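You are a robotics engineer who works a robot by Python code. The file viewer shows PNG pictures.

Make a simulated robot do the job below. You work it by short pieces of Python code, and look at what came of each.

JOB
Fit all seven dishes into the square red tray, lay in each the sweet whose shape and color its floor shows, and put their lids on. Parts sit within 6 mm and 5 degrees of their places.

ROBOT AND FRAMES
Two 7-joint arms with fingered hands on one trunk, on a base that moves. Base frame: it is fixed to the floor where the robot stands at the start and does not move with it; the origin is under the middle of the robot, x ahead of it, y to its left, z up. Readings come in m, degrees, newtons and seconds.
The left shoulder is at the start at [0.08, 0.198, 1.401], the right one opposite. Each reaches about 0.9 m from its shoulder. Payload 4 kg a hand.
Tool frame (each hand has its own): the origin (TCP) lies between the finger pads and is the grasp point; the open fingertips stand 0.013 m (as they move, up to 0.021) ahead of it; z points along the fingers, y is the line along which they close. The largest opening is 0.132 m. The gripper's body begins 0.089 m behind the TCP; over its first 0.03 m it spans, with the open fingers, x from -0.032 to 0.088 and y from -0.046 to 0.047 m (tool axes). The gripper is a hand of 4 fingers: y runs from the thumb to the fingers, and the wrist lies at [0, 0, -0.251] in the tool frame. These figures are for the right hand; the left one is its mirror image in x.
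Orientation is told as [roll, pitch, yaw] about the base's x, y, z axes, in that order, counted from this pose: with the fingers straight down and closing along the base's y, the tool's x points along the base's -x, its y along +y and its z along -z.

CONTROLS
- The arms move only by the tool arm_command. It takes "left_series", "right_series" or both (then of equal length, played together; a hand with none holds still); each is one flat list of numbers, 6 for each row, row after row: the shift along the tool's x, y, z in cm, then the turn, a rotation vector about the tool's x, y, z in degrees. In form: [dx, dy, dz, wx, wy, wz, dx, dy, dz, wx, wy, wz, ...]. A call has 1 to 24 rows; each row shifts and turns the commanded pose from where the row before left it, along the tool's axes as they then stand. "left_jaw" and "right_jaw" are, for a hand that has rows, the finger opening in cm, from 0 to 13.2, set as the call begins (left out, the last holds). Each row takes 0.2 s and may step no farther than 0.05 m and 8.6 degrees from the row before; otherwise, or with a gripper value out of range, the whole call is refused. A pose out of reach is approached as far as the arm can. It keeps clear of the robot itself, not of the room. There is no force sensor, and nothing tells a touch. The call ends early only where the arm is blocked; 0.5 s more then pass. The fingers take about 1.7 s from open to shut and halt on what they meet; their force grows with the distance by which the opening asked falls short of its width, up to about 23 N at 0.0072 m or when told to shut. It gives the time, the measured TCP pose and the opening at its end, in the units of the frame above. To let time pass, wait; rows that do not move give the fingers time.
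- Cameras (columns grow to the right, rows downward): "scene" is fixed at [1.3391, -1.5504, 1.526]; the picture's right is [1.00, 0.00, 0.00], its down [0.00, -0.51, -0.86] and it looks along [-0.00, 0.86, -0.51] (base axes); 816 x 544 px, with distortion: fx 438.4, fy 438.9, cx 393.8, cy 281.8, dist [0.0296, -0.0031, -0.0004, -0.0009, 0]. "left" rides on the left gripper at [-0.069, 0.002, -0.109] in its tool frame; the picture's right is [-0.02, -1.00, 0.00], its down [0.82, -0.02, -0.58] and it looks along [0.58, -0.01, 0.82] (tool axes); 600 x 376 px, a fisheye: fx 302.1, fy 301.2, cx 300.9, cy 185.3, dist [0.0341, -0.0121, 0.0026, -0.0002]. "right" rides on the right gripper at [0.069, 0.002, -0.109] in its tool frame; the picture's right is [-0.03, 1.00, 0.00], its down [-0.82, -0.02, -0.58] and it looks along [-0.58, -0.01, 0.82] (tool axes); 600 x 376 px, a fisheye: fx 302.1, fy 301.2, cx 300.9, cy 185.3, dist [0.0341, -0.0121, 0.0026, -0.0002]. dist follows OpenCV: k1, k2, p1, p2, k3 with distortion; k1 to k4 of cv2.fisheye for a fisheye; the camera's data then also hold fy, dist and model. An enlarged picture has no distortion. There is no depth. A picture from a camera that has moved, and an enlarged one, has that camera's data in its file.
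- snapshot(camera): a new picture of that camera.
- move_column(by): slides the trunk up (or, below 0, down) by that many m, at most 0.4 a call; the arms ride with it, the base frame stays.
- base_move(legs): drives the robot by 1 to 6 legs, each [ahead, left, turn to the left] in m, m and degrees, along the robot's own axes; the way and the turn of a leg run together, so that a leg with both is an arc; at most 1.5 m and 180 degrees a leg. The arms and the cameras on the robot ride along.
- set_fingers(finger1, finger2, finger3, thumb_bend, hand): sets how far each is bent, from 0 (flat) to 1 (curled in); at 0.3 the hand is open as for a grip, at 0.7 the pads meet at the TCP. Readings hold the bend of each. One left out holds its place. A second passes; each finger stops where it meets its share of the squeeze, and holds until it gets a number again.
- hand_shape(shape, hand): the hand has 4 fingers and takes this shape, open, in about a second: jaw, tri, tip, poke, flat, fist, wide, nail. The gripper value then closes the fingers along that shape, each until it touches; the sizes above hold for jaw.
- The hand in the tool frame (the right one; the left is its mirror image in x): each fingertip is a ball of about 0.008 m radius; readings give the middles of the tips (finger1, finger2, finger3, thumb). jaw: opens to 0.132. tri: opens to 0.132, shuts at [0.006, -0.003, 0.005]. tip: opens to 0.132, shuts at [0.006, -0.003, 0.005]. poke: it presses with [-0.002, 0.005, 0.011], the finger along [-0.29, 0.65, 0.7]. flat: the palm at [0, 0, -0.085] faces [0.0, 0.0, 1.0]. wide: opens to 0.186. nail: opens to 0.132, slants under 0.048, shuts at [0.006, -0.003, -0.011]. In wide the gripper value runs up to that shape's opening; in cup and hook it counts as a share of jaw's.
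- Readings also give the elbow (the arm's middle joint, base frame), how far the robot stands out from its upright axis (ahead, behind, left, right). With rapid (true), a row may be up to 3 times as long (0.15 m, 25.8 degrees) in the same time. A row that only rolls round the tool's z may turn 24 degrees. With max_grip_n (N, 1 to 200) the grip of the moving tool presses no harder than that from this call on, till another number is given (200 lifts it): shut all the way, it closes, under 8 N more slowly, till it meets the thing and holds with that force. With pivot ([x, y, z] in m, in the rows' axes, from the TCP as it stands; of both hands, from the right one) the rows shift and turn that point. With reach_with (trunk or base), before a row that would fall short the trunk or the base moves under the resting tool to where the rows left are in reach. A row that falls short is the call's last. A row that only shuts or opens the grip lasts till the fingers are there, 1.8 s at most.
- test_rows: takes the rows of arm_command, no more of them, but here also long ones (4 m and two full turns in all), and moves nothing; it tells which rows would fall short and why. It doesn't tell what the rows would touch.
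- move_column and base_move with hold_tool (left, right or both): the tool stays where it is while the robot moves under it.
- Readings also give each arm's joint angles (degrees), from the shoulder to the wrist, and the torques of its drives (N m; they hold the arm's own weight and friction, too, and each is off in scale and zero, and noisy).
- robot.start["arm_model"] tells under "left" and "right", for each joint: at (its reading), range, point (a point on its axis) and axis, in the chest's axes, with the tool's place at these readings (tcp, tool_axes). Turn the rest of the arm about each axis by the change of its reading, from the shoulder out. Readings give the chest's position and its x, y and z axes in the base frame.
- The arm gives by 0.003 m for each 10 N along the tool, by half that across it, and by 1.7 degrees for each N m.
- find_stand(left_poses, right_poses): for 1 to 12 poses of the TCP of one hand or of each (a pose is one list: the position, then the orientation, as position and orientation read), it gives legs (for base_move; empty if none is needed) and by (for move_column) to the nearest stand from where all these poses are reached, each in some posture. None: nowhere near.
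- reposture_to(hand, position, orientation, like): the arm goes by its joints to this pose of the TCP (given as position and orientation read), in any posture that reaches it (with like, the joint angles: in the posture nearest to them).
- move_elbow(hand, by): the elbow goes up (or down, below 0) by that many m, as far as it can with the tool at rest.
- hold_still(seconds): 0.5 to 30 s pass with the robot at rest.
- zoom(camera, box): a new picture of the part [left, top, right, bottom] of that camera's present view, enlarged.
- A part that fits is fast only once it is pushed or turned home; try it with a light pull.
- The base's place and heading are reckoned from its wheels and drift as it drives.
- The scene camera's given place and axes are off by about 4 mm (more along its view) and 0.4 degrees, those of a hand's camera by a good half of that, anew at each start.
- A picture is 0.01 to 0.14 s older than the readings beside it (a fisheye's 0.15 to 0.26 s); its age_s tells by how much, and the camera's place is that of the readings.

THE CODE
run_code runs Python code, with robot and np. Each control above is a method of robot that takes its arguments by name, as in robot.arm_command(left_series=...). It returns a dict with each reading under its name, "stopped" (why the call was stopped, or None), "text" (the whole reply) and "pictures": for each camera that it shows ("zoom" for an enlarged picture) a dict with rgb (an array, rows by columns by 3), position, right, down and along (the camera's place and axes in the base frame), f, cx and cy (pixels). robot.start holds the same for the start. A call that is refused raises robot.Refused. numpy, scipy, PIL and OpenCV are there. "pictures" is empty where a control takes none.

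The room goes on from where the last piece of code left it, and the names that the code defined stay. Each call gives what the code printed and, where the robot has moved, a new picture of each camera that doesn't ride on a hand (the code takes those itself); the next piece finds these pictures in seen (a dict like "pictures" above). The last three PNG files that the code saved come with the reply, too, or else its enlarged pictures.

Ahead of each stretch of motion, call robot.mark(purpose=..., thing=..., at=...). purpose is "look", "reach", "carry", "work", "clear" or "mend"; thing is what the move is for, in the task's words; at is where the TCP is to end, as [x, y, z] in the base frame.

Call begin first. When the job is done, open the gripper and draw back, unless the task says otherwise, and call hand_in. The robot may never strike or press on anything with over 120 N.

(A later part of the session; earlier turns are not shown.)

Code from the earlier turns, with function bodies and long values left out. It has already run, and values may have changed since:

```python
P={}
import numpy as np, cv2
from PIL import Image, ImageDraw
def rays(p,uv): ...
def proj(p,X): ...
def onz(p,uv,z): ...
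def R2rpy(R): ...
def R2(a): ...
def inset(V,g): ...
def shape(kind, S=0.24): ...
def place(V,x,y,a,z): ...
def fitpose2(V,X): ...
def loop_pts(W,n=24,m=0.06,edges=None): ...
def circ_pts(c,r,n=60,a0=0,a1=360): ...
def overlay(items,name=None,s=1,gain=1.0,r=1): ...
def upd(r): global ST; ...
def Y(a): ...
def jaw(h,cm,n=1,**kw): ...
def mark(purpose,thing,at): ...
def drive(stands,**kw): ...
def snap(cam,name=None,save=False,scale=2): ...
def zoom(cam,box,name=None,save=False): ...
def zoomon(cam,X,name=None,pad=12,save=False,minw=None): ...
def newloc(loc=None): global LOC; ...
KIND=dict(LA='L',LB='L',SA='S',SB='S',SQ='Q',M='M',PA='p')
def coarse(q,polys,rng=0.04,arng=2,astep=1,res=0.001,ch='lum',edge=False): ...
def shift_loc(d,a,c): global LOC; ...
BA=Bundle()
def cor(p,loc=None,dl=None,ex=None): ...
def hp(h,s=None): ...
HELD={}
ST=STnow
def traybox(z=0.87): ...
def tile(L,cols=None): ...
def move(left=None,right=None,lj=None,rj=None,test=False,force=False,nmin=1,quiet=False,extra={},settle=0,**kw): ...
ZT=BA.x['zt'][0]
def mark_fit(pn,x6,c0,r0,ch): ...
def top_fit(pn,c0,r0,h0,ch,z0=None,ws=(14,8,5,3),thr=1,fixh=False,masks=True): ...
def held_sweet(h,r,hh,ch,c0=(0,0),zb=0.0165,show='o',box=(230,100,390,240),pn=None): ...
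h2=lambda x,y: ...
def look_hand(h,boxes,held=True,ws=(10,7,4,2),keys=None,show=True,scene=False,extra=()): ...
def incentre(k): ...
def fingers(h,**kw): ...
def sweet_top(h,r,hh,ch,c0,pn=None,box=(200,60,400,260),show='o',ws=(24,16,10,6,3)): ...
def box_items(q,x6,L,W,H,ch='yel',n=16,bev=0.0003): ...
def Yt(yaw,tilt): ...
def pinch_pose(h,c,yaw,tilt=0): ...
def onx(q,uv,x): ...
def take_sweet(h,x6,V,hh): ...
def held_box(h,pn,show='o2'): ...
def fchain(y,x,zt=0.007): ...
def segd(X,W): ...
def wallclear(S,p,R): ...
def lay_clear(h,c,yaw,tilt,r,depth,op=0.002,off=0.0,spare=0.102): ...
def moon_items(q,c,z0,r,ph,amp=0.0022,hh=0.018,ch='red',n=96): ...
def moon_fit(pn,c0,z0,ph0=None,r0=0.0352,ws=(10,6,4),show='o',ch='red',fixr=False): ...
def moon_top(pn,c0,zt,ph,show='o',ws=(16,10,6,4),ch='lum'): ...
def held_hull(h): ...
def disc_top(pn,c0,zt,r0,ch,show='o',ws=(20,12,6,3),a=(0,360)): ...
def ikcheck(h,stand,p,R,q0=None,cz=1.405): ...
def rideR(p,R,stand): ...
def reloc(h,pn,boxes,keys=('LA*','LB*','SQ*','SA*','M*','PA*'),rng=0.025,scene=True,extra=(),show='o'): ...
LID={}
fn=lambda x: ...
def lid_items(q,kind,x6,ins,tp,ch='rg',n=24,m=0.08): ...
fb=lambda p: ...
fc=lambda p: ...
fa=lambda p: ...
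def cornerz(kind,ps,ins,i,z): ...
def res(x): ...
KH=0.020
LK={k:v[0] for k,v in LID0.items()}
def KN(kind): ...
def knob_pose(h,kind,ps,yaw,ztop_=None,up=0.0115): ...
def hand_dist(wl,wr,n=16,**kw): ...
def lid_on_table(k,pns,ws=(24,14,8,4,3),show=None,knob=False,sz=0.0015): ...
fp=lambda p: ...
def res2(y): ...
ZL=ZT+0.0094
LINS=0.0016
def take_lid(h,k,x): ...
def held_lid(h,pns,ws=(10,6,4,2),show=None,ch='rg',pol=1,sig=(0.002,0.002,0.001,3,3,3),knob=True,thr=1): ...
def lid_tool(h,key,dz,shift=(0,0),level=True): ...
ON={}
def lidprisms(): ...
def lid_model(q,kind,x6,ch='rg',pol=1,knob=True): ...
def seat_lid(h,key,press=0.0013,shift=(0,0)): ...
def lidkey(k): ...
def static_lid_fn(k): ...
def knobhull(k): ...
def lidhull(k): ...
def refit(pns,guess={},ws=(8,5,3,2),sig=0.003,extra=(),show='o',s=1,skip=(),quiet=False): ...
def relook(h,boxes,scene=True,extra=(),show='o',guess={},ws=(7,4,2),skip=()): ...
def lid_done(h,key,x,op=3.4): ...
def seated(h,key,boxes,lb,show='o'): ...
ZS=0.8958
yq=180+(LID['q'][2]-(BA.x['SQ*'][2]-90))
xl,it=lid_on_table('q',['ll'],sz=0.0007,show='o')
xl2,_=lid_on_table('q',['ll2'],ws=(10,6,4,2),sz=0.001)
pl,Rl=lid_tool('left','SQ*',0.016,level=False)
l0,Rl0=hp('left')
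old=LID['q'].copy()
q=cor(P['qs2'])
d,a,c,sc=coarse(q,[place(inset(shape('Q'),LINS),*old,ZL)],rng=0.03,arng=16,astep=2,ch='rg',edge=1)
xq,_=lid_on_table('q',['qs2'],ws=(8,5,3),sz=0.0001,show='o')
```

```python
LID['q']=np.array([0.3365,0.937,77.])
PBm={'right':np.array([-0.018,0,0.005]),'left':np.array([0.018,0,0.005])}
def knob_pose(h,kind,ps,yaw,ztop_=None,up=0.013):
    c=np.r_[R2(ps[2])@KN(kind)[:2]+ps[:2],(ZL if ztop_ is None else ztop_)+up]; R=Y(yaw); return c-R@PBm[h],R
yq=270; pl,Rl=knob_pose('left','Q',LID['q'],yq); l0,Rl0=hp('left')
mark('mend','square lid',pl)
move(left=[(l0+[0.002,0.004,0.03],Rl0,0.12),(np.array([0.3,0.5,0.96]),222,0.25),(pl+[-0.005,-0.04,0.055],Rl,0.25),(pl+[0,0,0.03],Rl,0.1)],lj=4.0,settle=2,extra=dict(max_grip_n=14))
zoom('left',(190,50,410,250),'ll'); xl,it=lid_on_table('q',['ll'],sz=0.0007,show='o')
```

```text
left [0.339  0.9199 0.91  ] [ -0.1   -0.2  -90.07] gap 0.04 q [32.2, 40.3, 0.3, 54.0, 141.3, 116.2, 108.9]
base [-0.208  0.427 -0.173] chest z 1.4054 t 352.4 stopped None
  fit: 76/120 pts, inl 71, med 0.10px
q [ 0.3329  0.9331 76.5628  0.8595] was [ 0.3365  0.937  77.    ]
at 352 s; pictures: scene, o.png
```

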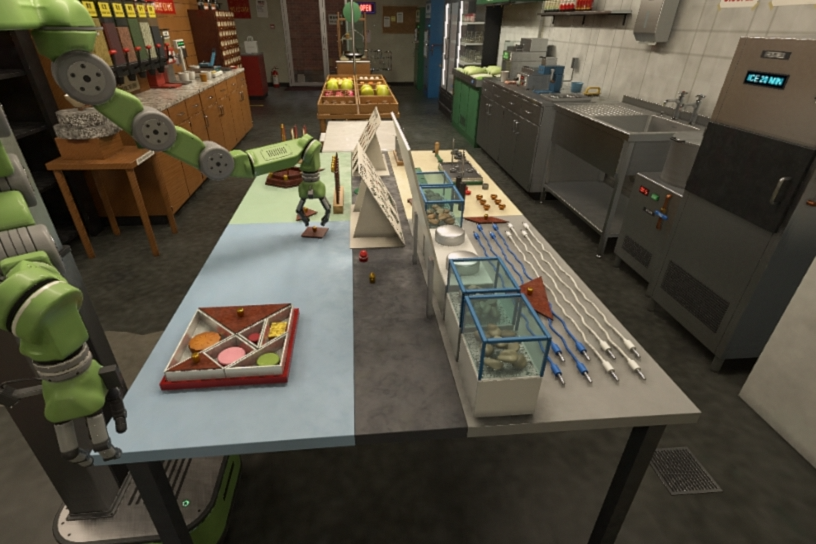

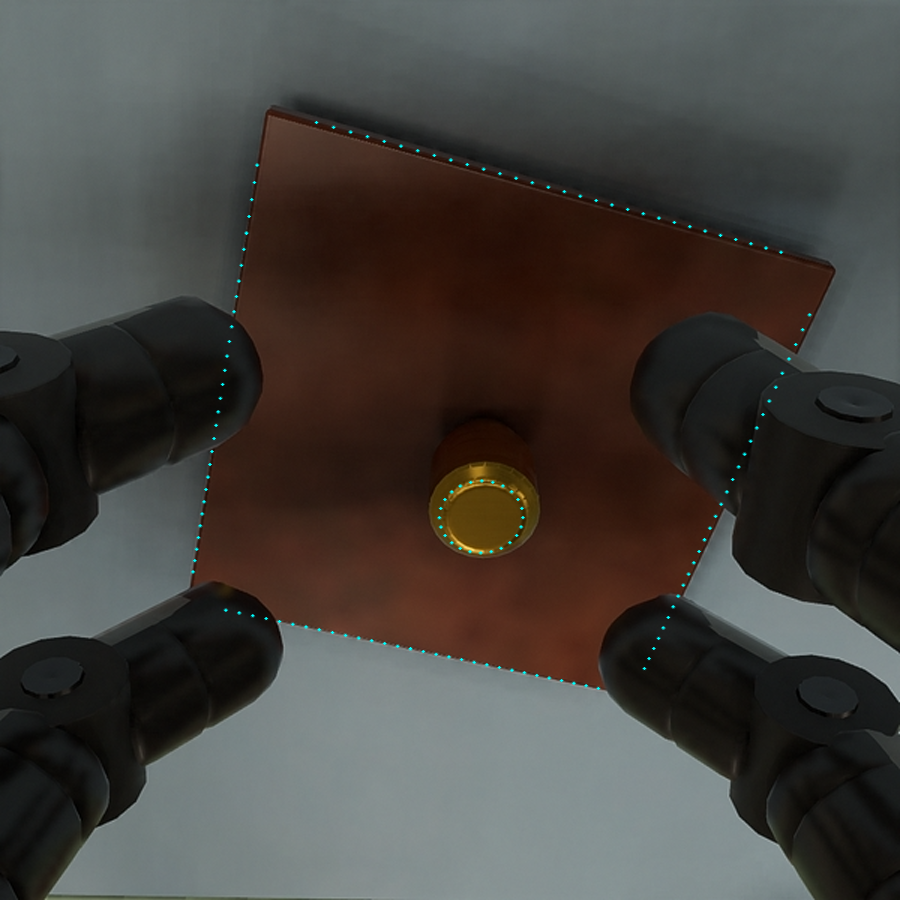

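```python
def knob_now(h,k,box,show='o'):
    zoom(h,box,'kn'); x,it=lid_on_table(k,['kn'],ws=(10,6,4,2),sz=0.001,show=show); tp,tR=hp(h)
    kb=tR.T@(np.r_[R2(x[2])@KN(LK[k])[:2]+x[:2],x[3]]-tp); print('knob foot in tool',kb.round(4)); return x,kb
LID['q']=xl[:3]; pl,Rl=knob_pose('left','Q',xl,yq,xl[3])
move(left=[(pl+[0,0,0.018],Rl,0.05),(pl,Rl,0.04)],settle=2)
x,kb=knob_now('left','q',(190,90,410,290)); print(ST['left_fingertips'])
```

```text
left [0.3327 0.9149 0.8773] [ -0.1   -0.2  -90.07] gap 0.04 q [32.2, 40.2, -2.2, 51.7, 145.0, 109.2, 112.5]
base [-0.208  0.427 -0.173] chest z 1.4054 t 354.1 stopped None
  fit: 61/120 pts, inl 61, med 0.10px
q [ 0.3323  0.9337 76.4335  0.8608] was [ 0.3329  0.9331 76.5628]
knob foot in tool [0.0189 0.0002 0.0167]
[[-0.0172, 0.0288, 0.0051], [0.018, 0.028, 0.0057], [0.0174, -0.0281, 0.0043], [-0.018, -0.0283, 0.0054]]
at 354 s; pictures: scene, o.png
```

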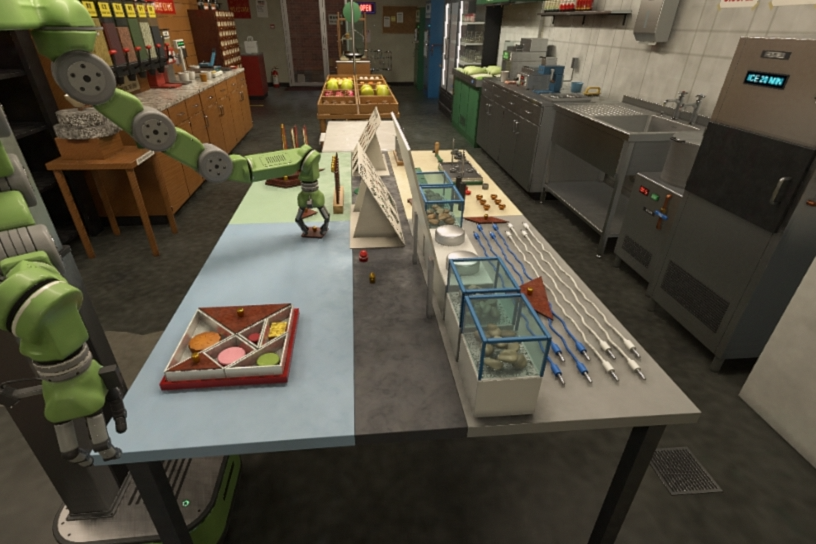

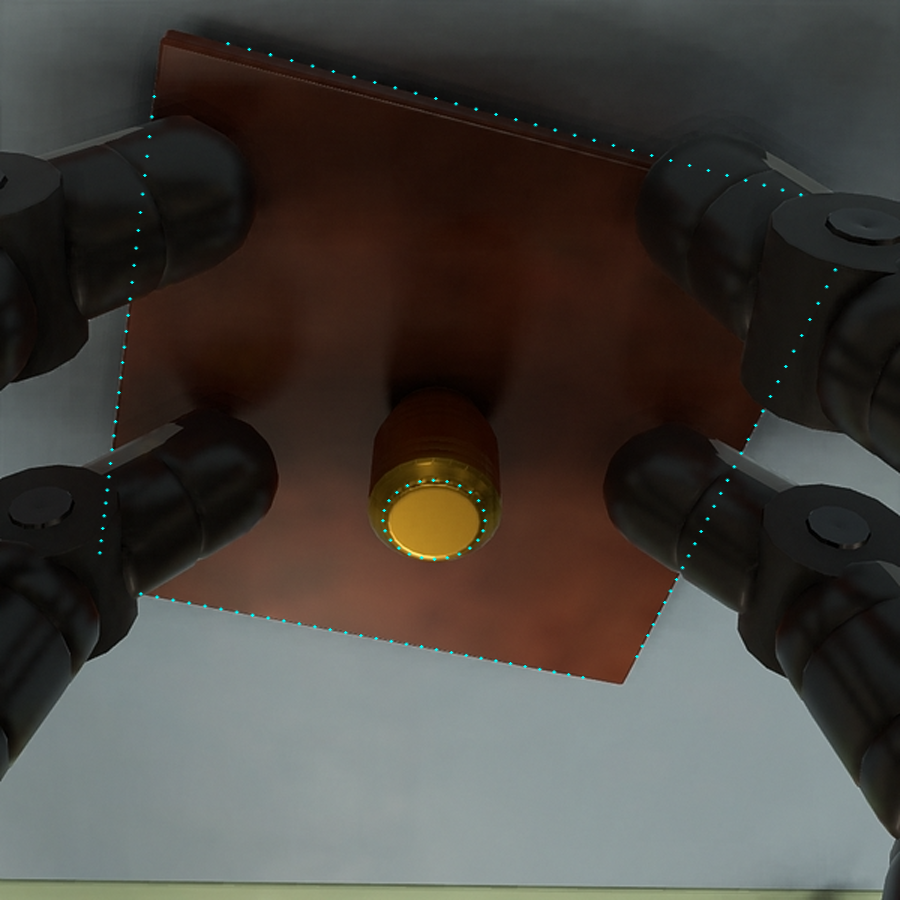

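```python
fingers('left',finger2=0.72,finger3=0.72)
LID['q']=x[:3]; x,kb=knob_now('left','q',(190,90,410,290),show=None); take_lid('left','q',x); HELD['left']['ang']=-45
l0,Rl0=hp('left')
move(left=[(l0+[0,0,0.015],Rl0,0.03)],settle=2); print(ST['left_fingertips'])
zoom('left',(190,90,410,290),'kn'); _,i1=held_lid('left',['kn'],show='o')
```

```text
left bend [0.58, 0.67, 0.65, 0.58] tips [[-0.0172, 0.0288, 0.0051], [0.0175, 0.0135, 0.0067], [0.0181, -0.0149, 0.006], [-0.018, -0.0283, 0.0054]] gap 0.0405 None
  fit: 55/120 pts, inl 55, med 0.09px
q [ 0.3308  0.9338 76.3822  0.8608] was [ 0.3323  0.9337 76.4335]
knob foot in tool [ 0.0188 -0.0013  0.017 ]
left [0.3322 0.9165 0.893 ] [ -0.2    0.3  -90.17] gap 0.0405 q [32.1, 38.5, -0.1, 54.7, 142.3, 113.6, 110.4]
base [-0.208  0.427 -0.173] chest z 1.4054 t 357.2 stopped None
[[-0.0172, 0.0288, 0.0051], [0.0175, 0.0135, 0.0067], [0.0181, -0.0149, 0.006], [-0.018, -0.0283, 0.0054]]
  fit: 69/140 pts, inl 61, med 0.11px
left lid at [ 0.3313  0.9355  0.8751  0.1282  0.1488 76.6625] knob in tool [ 0.0199 -0.0011  0.0181] moved [ 0.0003  0.0011 -0.0011 -0.0166  0.6213  0.3368]
at 357 s; pictures: scene, o.png
```

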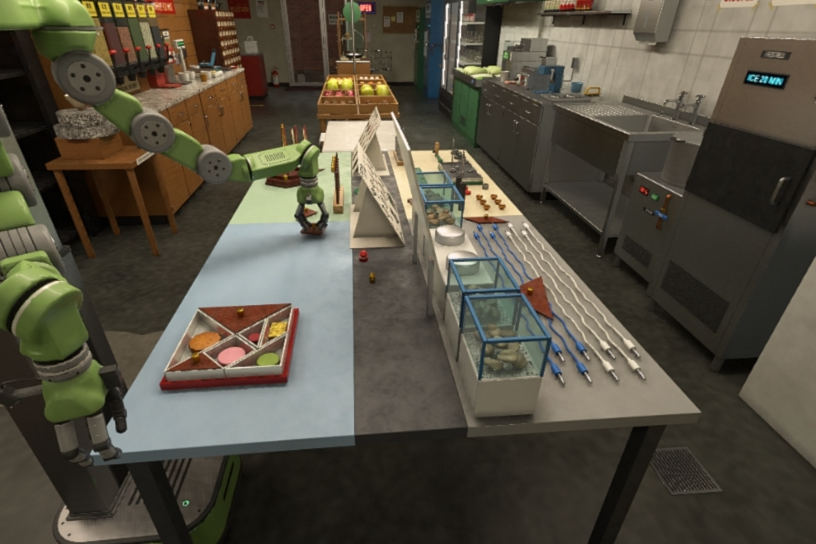

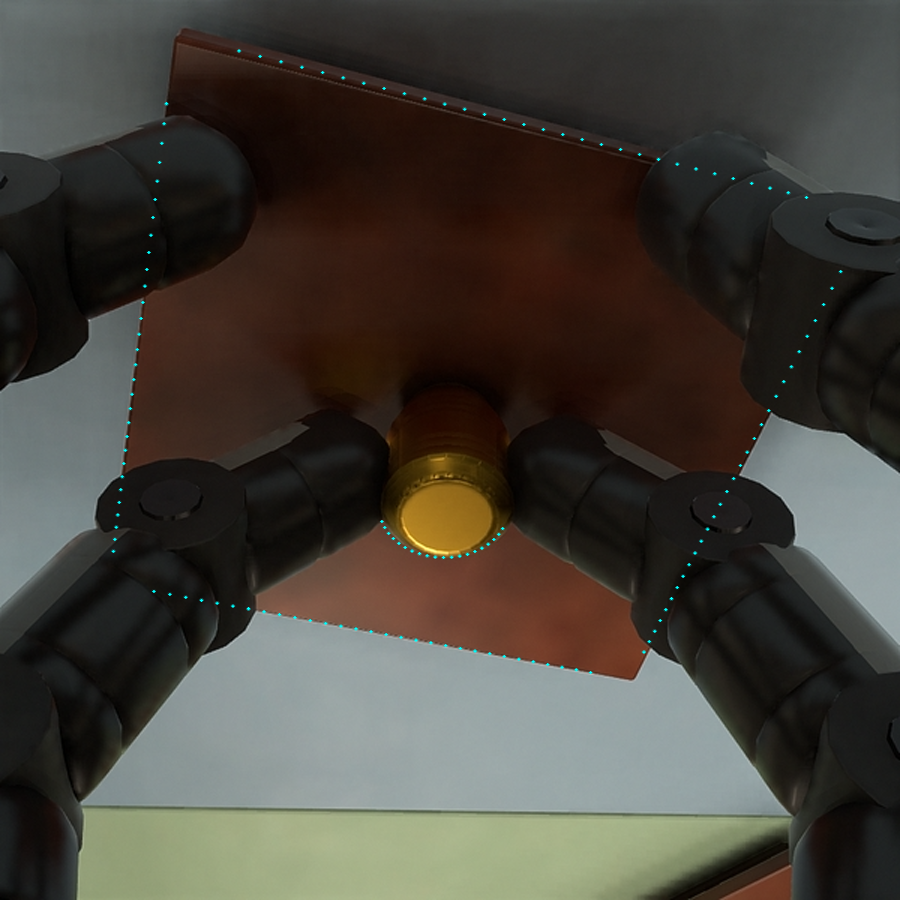

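```python
pl,Rl=lid_tool('left','SQ*',0.016,level=False); l0,Rl0=hp('left'); print(pl,R2rpy(Rl))
mark('carry','square lid',pl-[0,0,0.016])
move(left=[(l0+[-0.003,-0.015,0.06],Rl0,0.12),(np.array([0.3,0.5,0.968]),200,0.22),(pl+[0.012,0.04,0.036],Rl,0.2),(pl+[0,0,0.018],Rl,0.1),(pl,Rl,0.07)],settle=2)
print(ST['left_fingertips']); snap('left','l',save=True,scale=1.5)
n=relook('left',[(60,0,330,270),(290,0,600,290)],show=None,skip=['SQ*'],ws=(7,4,2))
zoom('left',(190,90,410,290),'ll3'); x,it=held_lid('left',['ll3','s'],ch='col',pol=0,ws=(5,3,2),show='o',thr=0.7); print('dish',BA.x['SQ*'].round(4),ZS)
```

```text
[0.1797 0.2342 0.9299] [  0.       0.     147.8094]
left [0.1836 0.2331 0.9298] [  0.     0.2  148.33] gap 0.0405 q [-51.4, 22.4, 14.8, 67.7, 131.4, 132.2, 61.2]
base [-0.208  0.427 -0.173] chest z 1.405 t 363.8 stopped None
[[-0.0172, 0.0288, 0.0051], [0.0175, 0.0135, 0.0067], [0.0181, -0.0149, 0.006], [-0.018, -0.0283, 0.0054]]
pts 867 inl 856 med 0.14
dishes {'L1': ([-1.5, 0.1], -0.0), 'M': ([1.3, -1.0], -0.1), 'P': ([1.3, 1.0], 0.4), 'S2': ([1.2, 2.4], -0.0)} lids {'L2': ([-3.4, -1.1], 0.1), 'S1': ([0.9, -0.5], -0.4)}
left [0.1834 0.2336 0.9297] [  0.05   0.18 148.25]
  fit: 143/260 pts, inl 134, med 0.15px
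left lid at [  0.2003   0.2248   0.9122   0.0725  -0.3742 -44.2959] knob in tool [ 0.019  -0.0014  0.0175] moved [-0.0006  0.0007  0.0006  0.0802 -0.6536  0.5594]
dish [ 0.1971  0.2245 44.7083] 0.8958
at 364 s; pictures: scene, l.png, o.png
```

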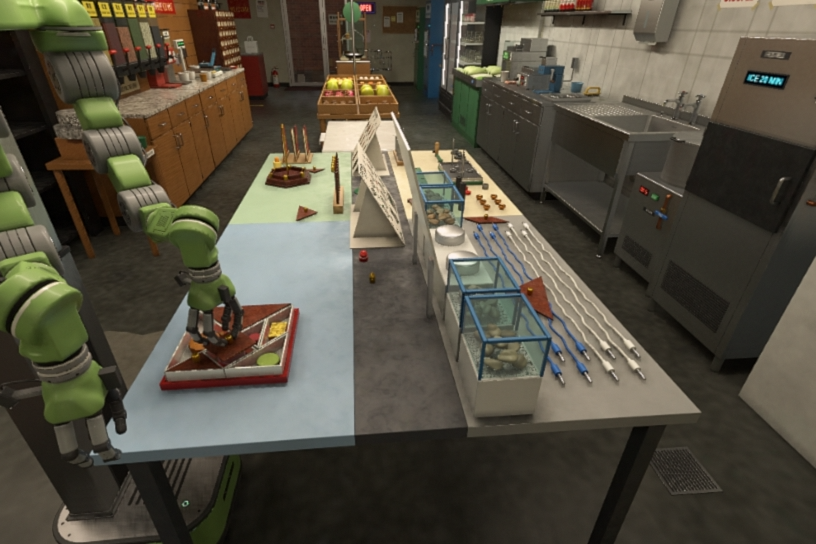

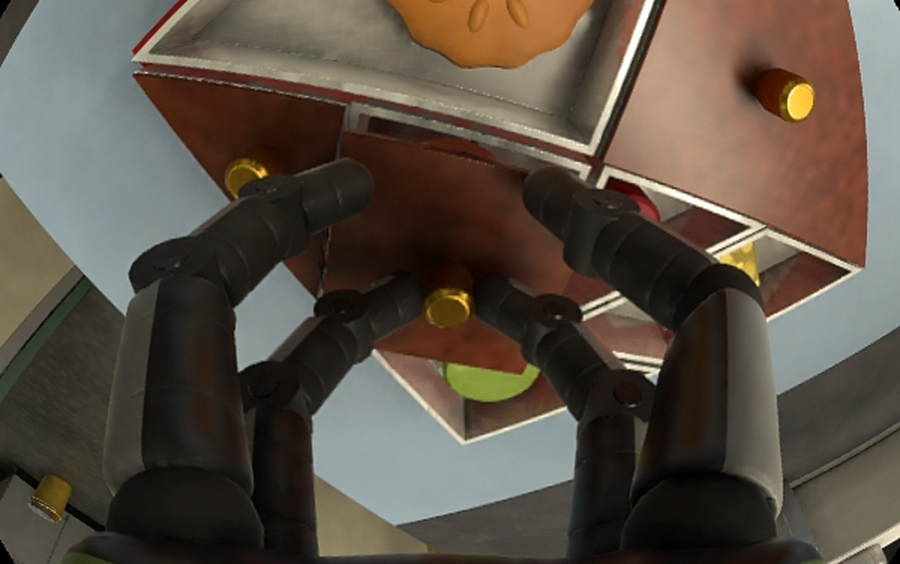

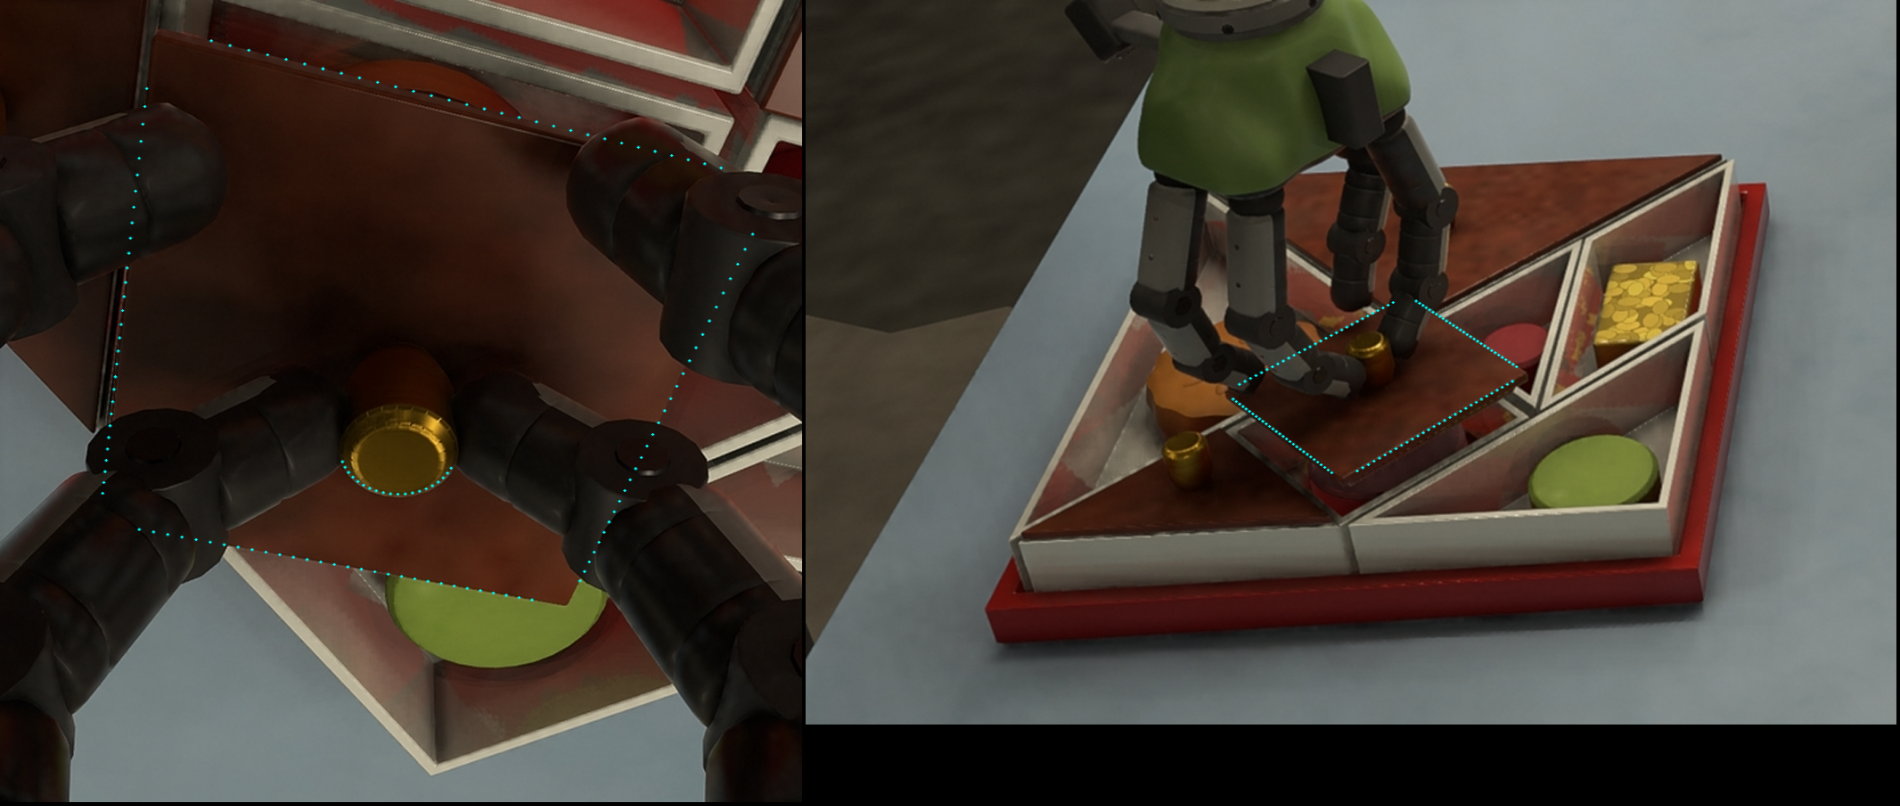

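```python
seat_lid('left','SQ*',shift=(0.0002,0.0002))
x=seated('left','SQ*',[(60,0,330,270),(290,0,600,290)],(190,90,410,290))
lid_done('left','SQ*',x,4.0); print(ST['left_fingertips'])
```

```text
down 0.0176
left [0.1804 0.2342 0.9143] [ -0.1   0.  147.2] gap 0.0405 q [-51.6, 22.7, 12.8, 66.9, 134.1, 128.2, 63.0]
base [-0.208  0.427 -0.203] chest z 1.405 t 365.3 stopped None
pts 840 inl 822 med 0.15
dishes {'L1': ([-1.5, 0.1], -0.0), 'M': ([1.3, -1.0], -0.1), 'P': ([1.3, 1.1], 0.4), 'S2': ([1.2, 2.5], -0.0)} lids {'L2': ([-3.6, -1.2], 0.1), 'S1': ([0.9, -0.6], -0.4)}
left [0.1806 0.2348 0.9131] [  0.01   0.06 147.2 ]
  fit: 146/260 pts, inl 145, med 0.16px
left lid at [  0.1974   0.2255   0.8958   0.2551  -0.0878 -45.1585] knob in tool [ 0.0191 -0.0012  0.0173] moved [ 0.     -0.0002  0.0002  0.1693  0.1539  0.1794]
error [0.0003 0.001  0.    ] tilt [ 0.3 -0.1] turn 0.13
left gap 0.0316 bend [0.57, 0.65, 0.65, 0.57] None
[[-0.0179, 0.029, 0.0059], [0.0177, 0.0145, 0.006], [0.0178, -0.0168, 0.0064], [-0.0182, -0.0292, 0.0053]]
at 366 s; pictures: scene, o.png
```

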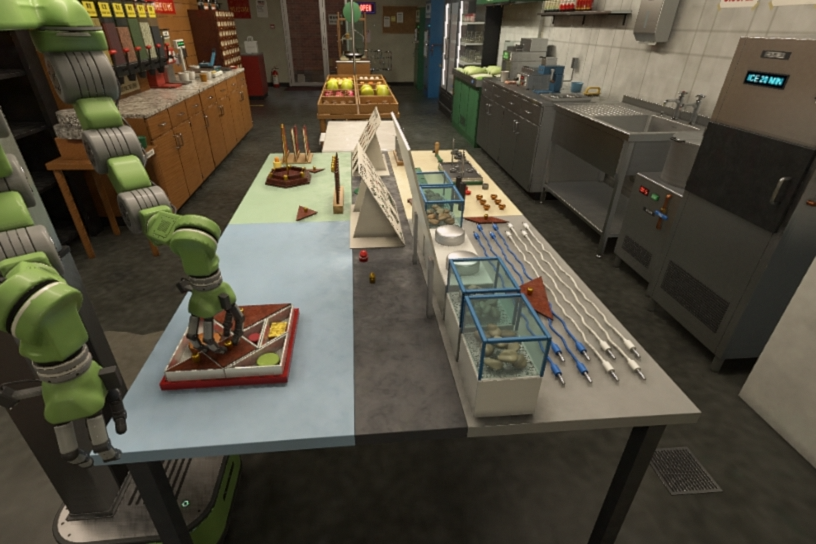

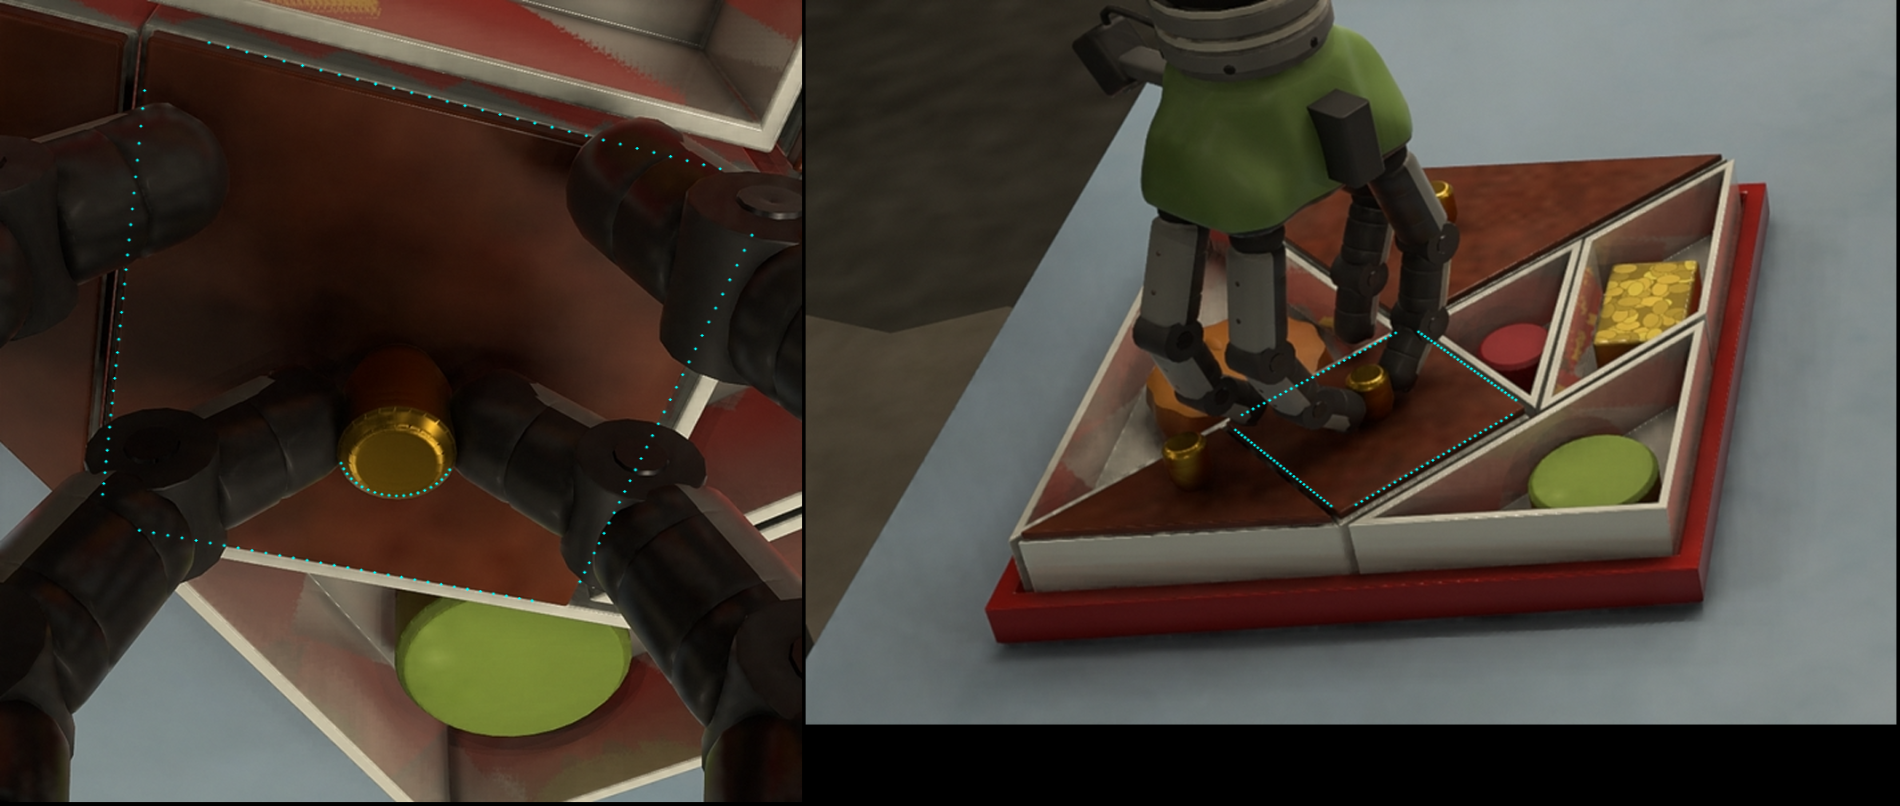

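```python
upd(robot.hold_still(seconds=0.6)); print(ST['left_fingertips'],ST['left_shape'])
snap('left','l',save=True,scale=1.2)
```

```text
[[-0.0183, 0.0291, 0.0052], [0.0185, 0.028, 0.0052], [0.0182, -0.0285, 0.005], [-0.0178, -0.0288, 0.0049]] jaw
at 367 s; pictures: scene, l.png
```

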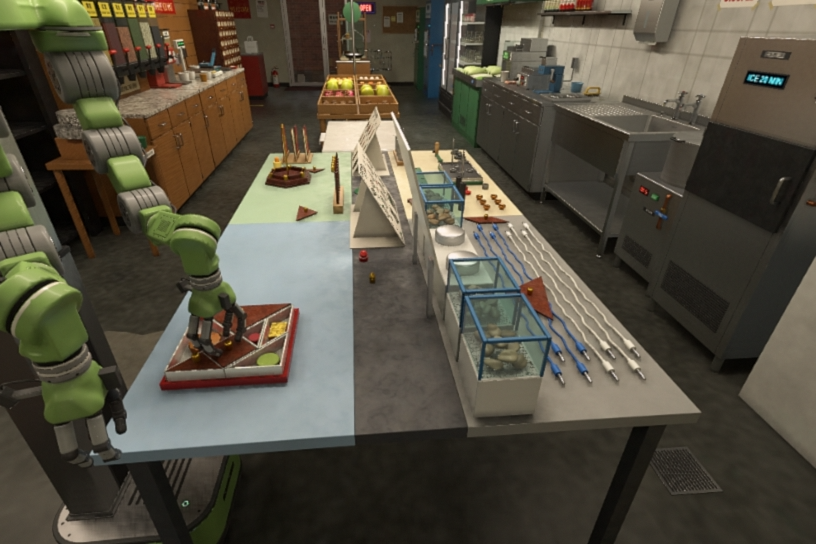

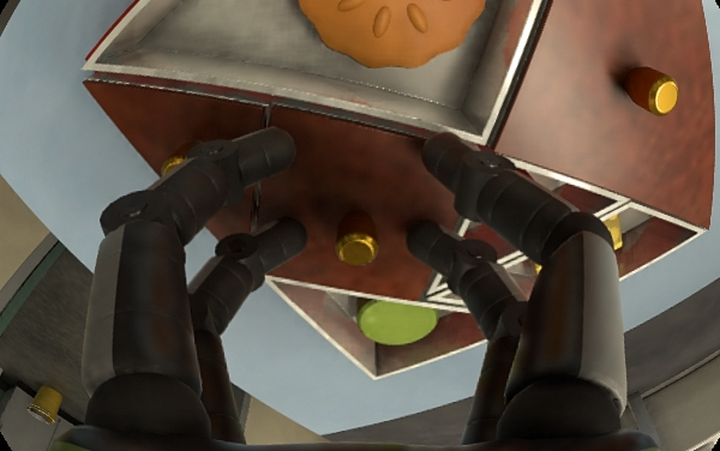

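```python
q=cor(P['lid_sB'])
def hgt(q,uvb,uvt):
    b=onz(q,[uvb],ZT)[0]; d=rays(q,[uvt])[0]; o=q['position']; t=(b[:2]-o[:2])@d[:2]/(d[:2]@d[:2]); return b.round(3),round(float(o[2]+t*d[2]),3)
print('hex',onz(q,[(240,378),(113,358),(380,355),(392,305)],ZT).round(3).tolist())
print('sockets',onz(q,[(237,307),(149,292),(338,288),(347,258),(262,244),(166,261)],ZT+0.05).round(3).tolist())
print('pole',hgt(q,(252,330),(218,2)),'panel base',onz(q,[(208,233),(388,230)],ZT).round(3).tolist(),'finial',hgt(q,(519,280),(519,243)))
b=np.array([0.087,1.75]); d=rays(q,[(183,197)])[0]; print('bottle top',q['position'][2]+d[2]*(b[1]-q['position'][1])/d[1])
ql=cor(P['L1']); C=onz(ql,np.array([(1287-904,16),(1322-904,91),(1253-904,124)])/1.5,ZL); print('sB',C.round(3).tolist(),'hex',onz(ql,np.array([(1358-904,120),(1466-904,172),(1268-904,190)])/1.5,ZT+0.008).round(3).tolist(),'panels',onz(ql,np.array([(1135-904,55),(1108-904,195)])/1.5,ZT+0.008).round(3).tolist())
print(place(shape('S'),*LID['sB'],0).round(3))
```

```text
hex [[0.165, 1.466, 0.851], [0.058, 1.524, 0.851], [0.269, 1.514, 0.851], [0.269, 1.646, 0.851]]
sockets [[0.166, 1.487, 0.901], [0.092, 1.533, 0.901], [0.24, 1.531, 0.901], [0.24, 1.614, 0.901], [0.165, 1.661, 0.901], [0.093, 1.618, 0.901]]
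pole (array([0.16 , 1.587, 0.851]), 1.11) panel base [[0.086, 1.879, 0.851], [0.249, 1.875, 0.851]] finial (array([0.374, 1.709, 0.851]), 0.883)
bottle top 0.9179713012420293
sB [[0.336, 1.742, 0.86], [0.283, 1.684, 0.86], [0.226, 1.733, 0.86]] hex [[0.27, 1.641, 0.859], [0.27, 1.517, 0.859], [0.163, 1.694, 0.859]] panels [[0.25, 1.871, 0.859], [0.085, 1.867, 0.859]]
[[0.339 1.748 0.   ]
 [0.221 1.727 0.   ]
 [0.291 1.678 0.   ]]
at 367 s; pictures: none, as the robot has not moved
```

```python
LID['sB']=np.array([0.2817,1.7197,-175.3])
G4=np.array([-0.27,1.565,0.]); yB=LID['sB'][2]+360; yM=LID['m'][2]+180
pl,Rl=knob_pose('left','S',LID['sB'],yB); pr,Rr=knob_pose('right','M',LID['m'],yM); print(pl,pr)
pl_,Rl_=rideR(np.r_[pl[0],1.722,0.97],Rl,G4); pr_,Rr_=rideR(np.r_[pr[:2],0.95],Rr,G4)
l0,Rl0=hp('left')
mark('reach','small lid and medium lid',pl)
wl=[(l0+[0,0,0.012],Rl0,0.06),(l0+[0.002,0.004,0.05],Rl0,0.12),(pl_,Rl_,0.22)]; wr=[(pr_,Rr_,0.15)]
hand_dist(wl,wr)
move(left=wl,right=wr,lj=3.7,rj=4.0,extra=dict(max_grip_n=14))
rt=[np.array(x,float) for x in [(-0.46,0.9,0),(-0.535,1.44,0),(-0.48,1.562,0),G4]]
drive(rt); upd(robot.hold_still(seconds=0.5)); newloc()
snap('left','l',save=True,scale=1.5); snap('right','r',save=True,scale=1.5)
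```

```text
[0.2642 1.7134 0.8784] [0.2863 1.1125 0.8784]
[0.32, 0.32, 0.32, 0.31, 0.31, 0.32, 0.35, 0.38, 0.41, 0.43, 0.46, 0.49, 0.52, 0.55, 0.58, 0.6, 0.61]
left [0.3267 0.5808 0.9695] [   0.1    -0.4  -175.58] gap 0.0369 q [-5.3, 9.8, 29.5, 74.2, 118.3, 150.2, 37.7]
right [ 0.3471 -0.027   0.9492] [ 0.    0.   91.32] gap 0.0395 q [28.3, 22.2, 45.1, 26.4, 142.1, 114.7, -67.6]
base [-0.208  0.427 -0.184] chest z 1.4068 t 369.9 stopped None
legs [[-0.2529, 0.4727, 0.18], [-0.075, 0.54, 0.0], [0.055, 0.122, 0.0], [0.21, 0.003, 0.0]]
left [0.257  1.7302 0.9684] [   0.1    -0.4  -175.18] gap 0.0369 q [-5.3, 9.7, 29.4, 74.3, 118.3, 150.2, 37.7]
right [0.2817 1.1233 0.9482] [ 0.1  -0.1  91.72] gap 0.0395 q [28.3, 21.8, 45.4, 26.6, 142.0, 114.9, -67.6]
base [-0.28   1.572  0.416] chest z 1.4056 t 378.9 stopped None
at 379 s; pictures: scene, l.png, r.png
```

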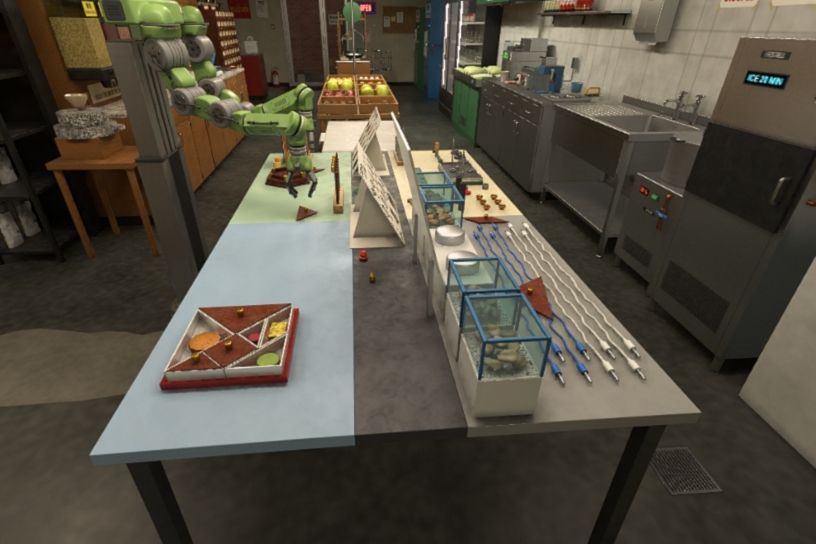

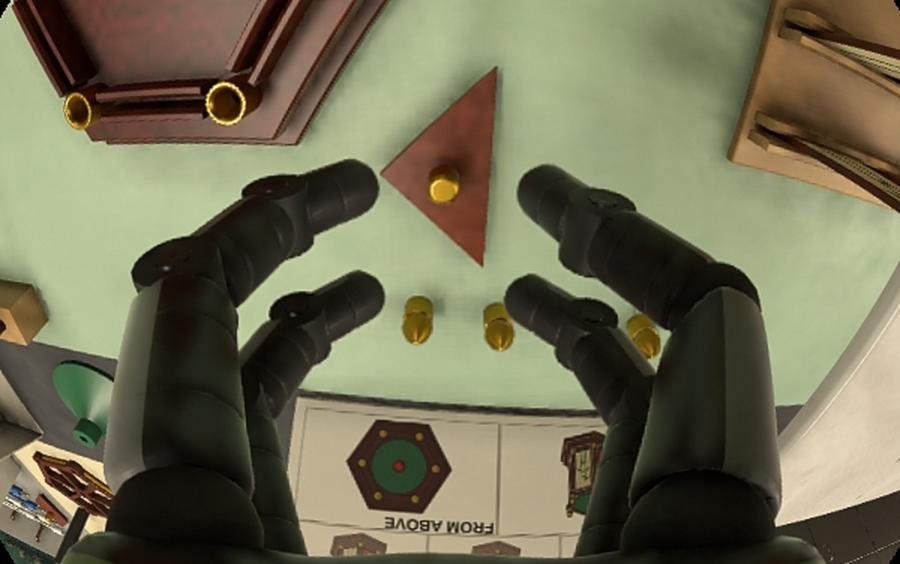

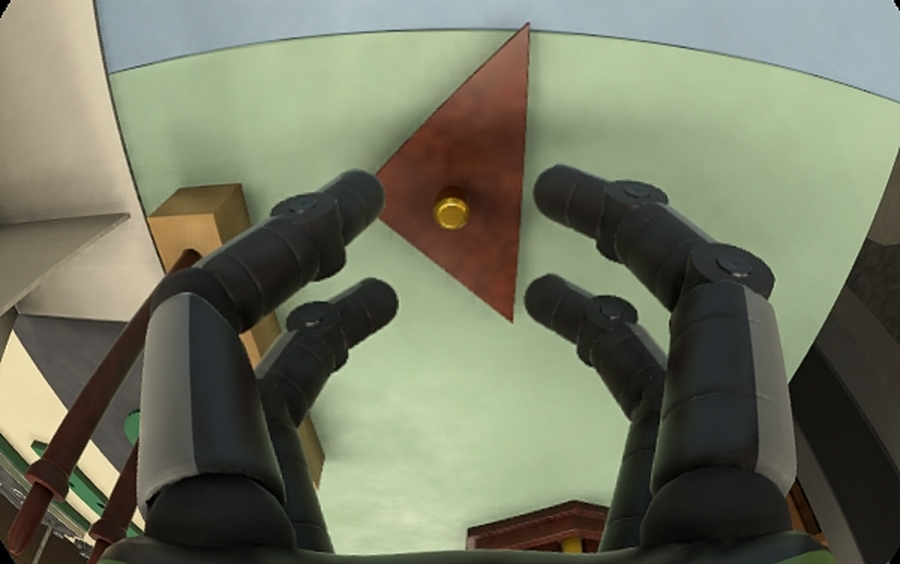

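```python
ql=BA.pic(P['l']); qr=BA.pic(P['r'])
Cl=onz(ql,np.array([(483,267),(497,66),(381,174)])/1.5,ZL); Cr=onz(qr,np.array([(512,323),(528,23)])/1.5,ZL)
ps=fitpose2(inset(shape('S'),LINS),Cl); print(ps.round(4),LID['sB'])
Vm=inset(shape('M'),LINS); pm=fitpose2(Vm[:2],Cr); print(pm.round(4),LID['m'])
d=((ps[:2]-LID['sB'][:2])+(pm[:2]-LID['m'][:2]))/2; shift_loc(d,0,ps[:2]); LID['sB']=ps-[*d,0]; LID['m']=pm-[*d,0]; print(d)
zoom('left',(230,30,370,190),'ll'); zoom('right',(195,5,415,225),'lr')
xl,i1=lid_on_table('sB',['ll'],ws=(10,6,4,2),sz=0.0005); xr,i2=lid_on_table('m',['lr'],ws=(10,6,4,2),sz=0.0005); overlay(i1+i2,'o',s=1.3)
zoomon('scene',np.vstack([traybox(0.85),traybox(0.915)]),'sv'); q=cor(P['sv'])
def lids_overlay(pn,name,poses=None,s=2.4):
    q=BA.pic(P[pn]); its=[]
    for k in ON:
        x=BA.x[k] if poses is None else poses[k]; its+=[(q,loop_pts(place(inset(shape(KIND[k]),LINS),*x,ZS),14,0)[0]),(q,circ_pts(place(KN(KIND[k])[None,:2],*x,ZS+KH)[0],0.006,12)[0])]
    im=overlay(its,None,s=s)[0]; uv=proj(q,np.vstack([traybox(0.85),traybox(0.92)]))*s; lo=np.maximum(uv.min(0)-60,0).astype(int); hi=(uv.max(0)+60).astype(int)
    Image.fromarray(im[lo[1]:hi[1],lo[0]:hi[0]]).save(name+'.png')
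lids_overlay('sv','o2')
```

```text
[   0.2753    1.7342 -174.9939] [   0.2817    1.7197 -175.3   ]
[  0.2775   1.144  -88.5779] [  0.279    1.1303 -88.7046]
[-0.004   0.0141]
  fit: 90/90 pts, inl 90, med 0.04px
sB [   0.2804    1.7202 -175.1039    0.8591] was [   0.2792    1.7201 -174.9939]
  fit: 84/90 pts, inl 84, med 0.05px
m [  0.2806   1.1308 -88.682    0.8591] was [  0.2815   1.1299 -88.5779]
at 379 s; pictures: o.png, o2.png
```

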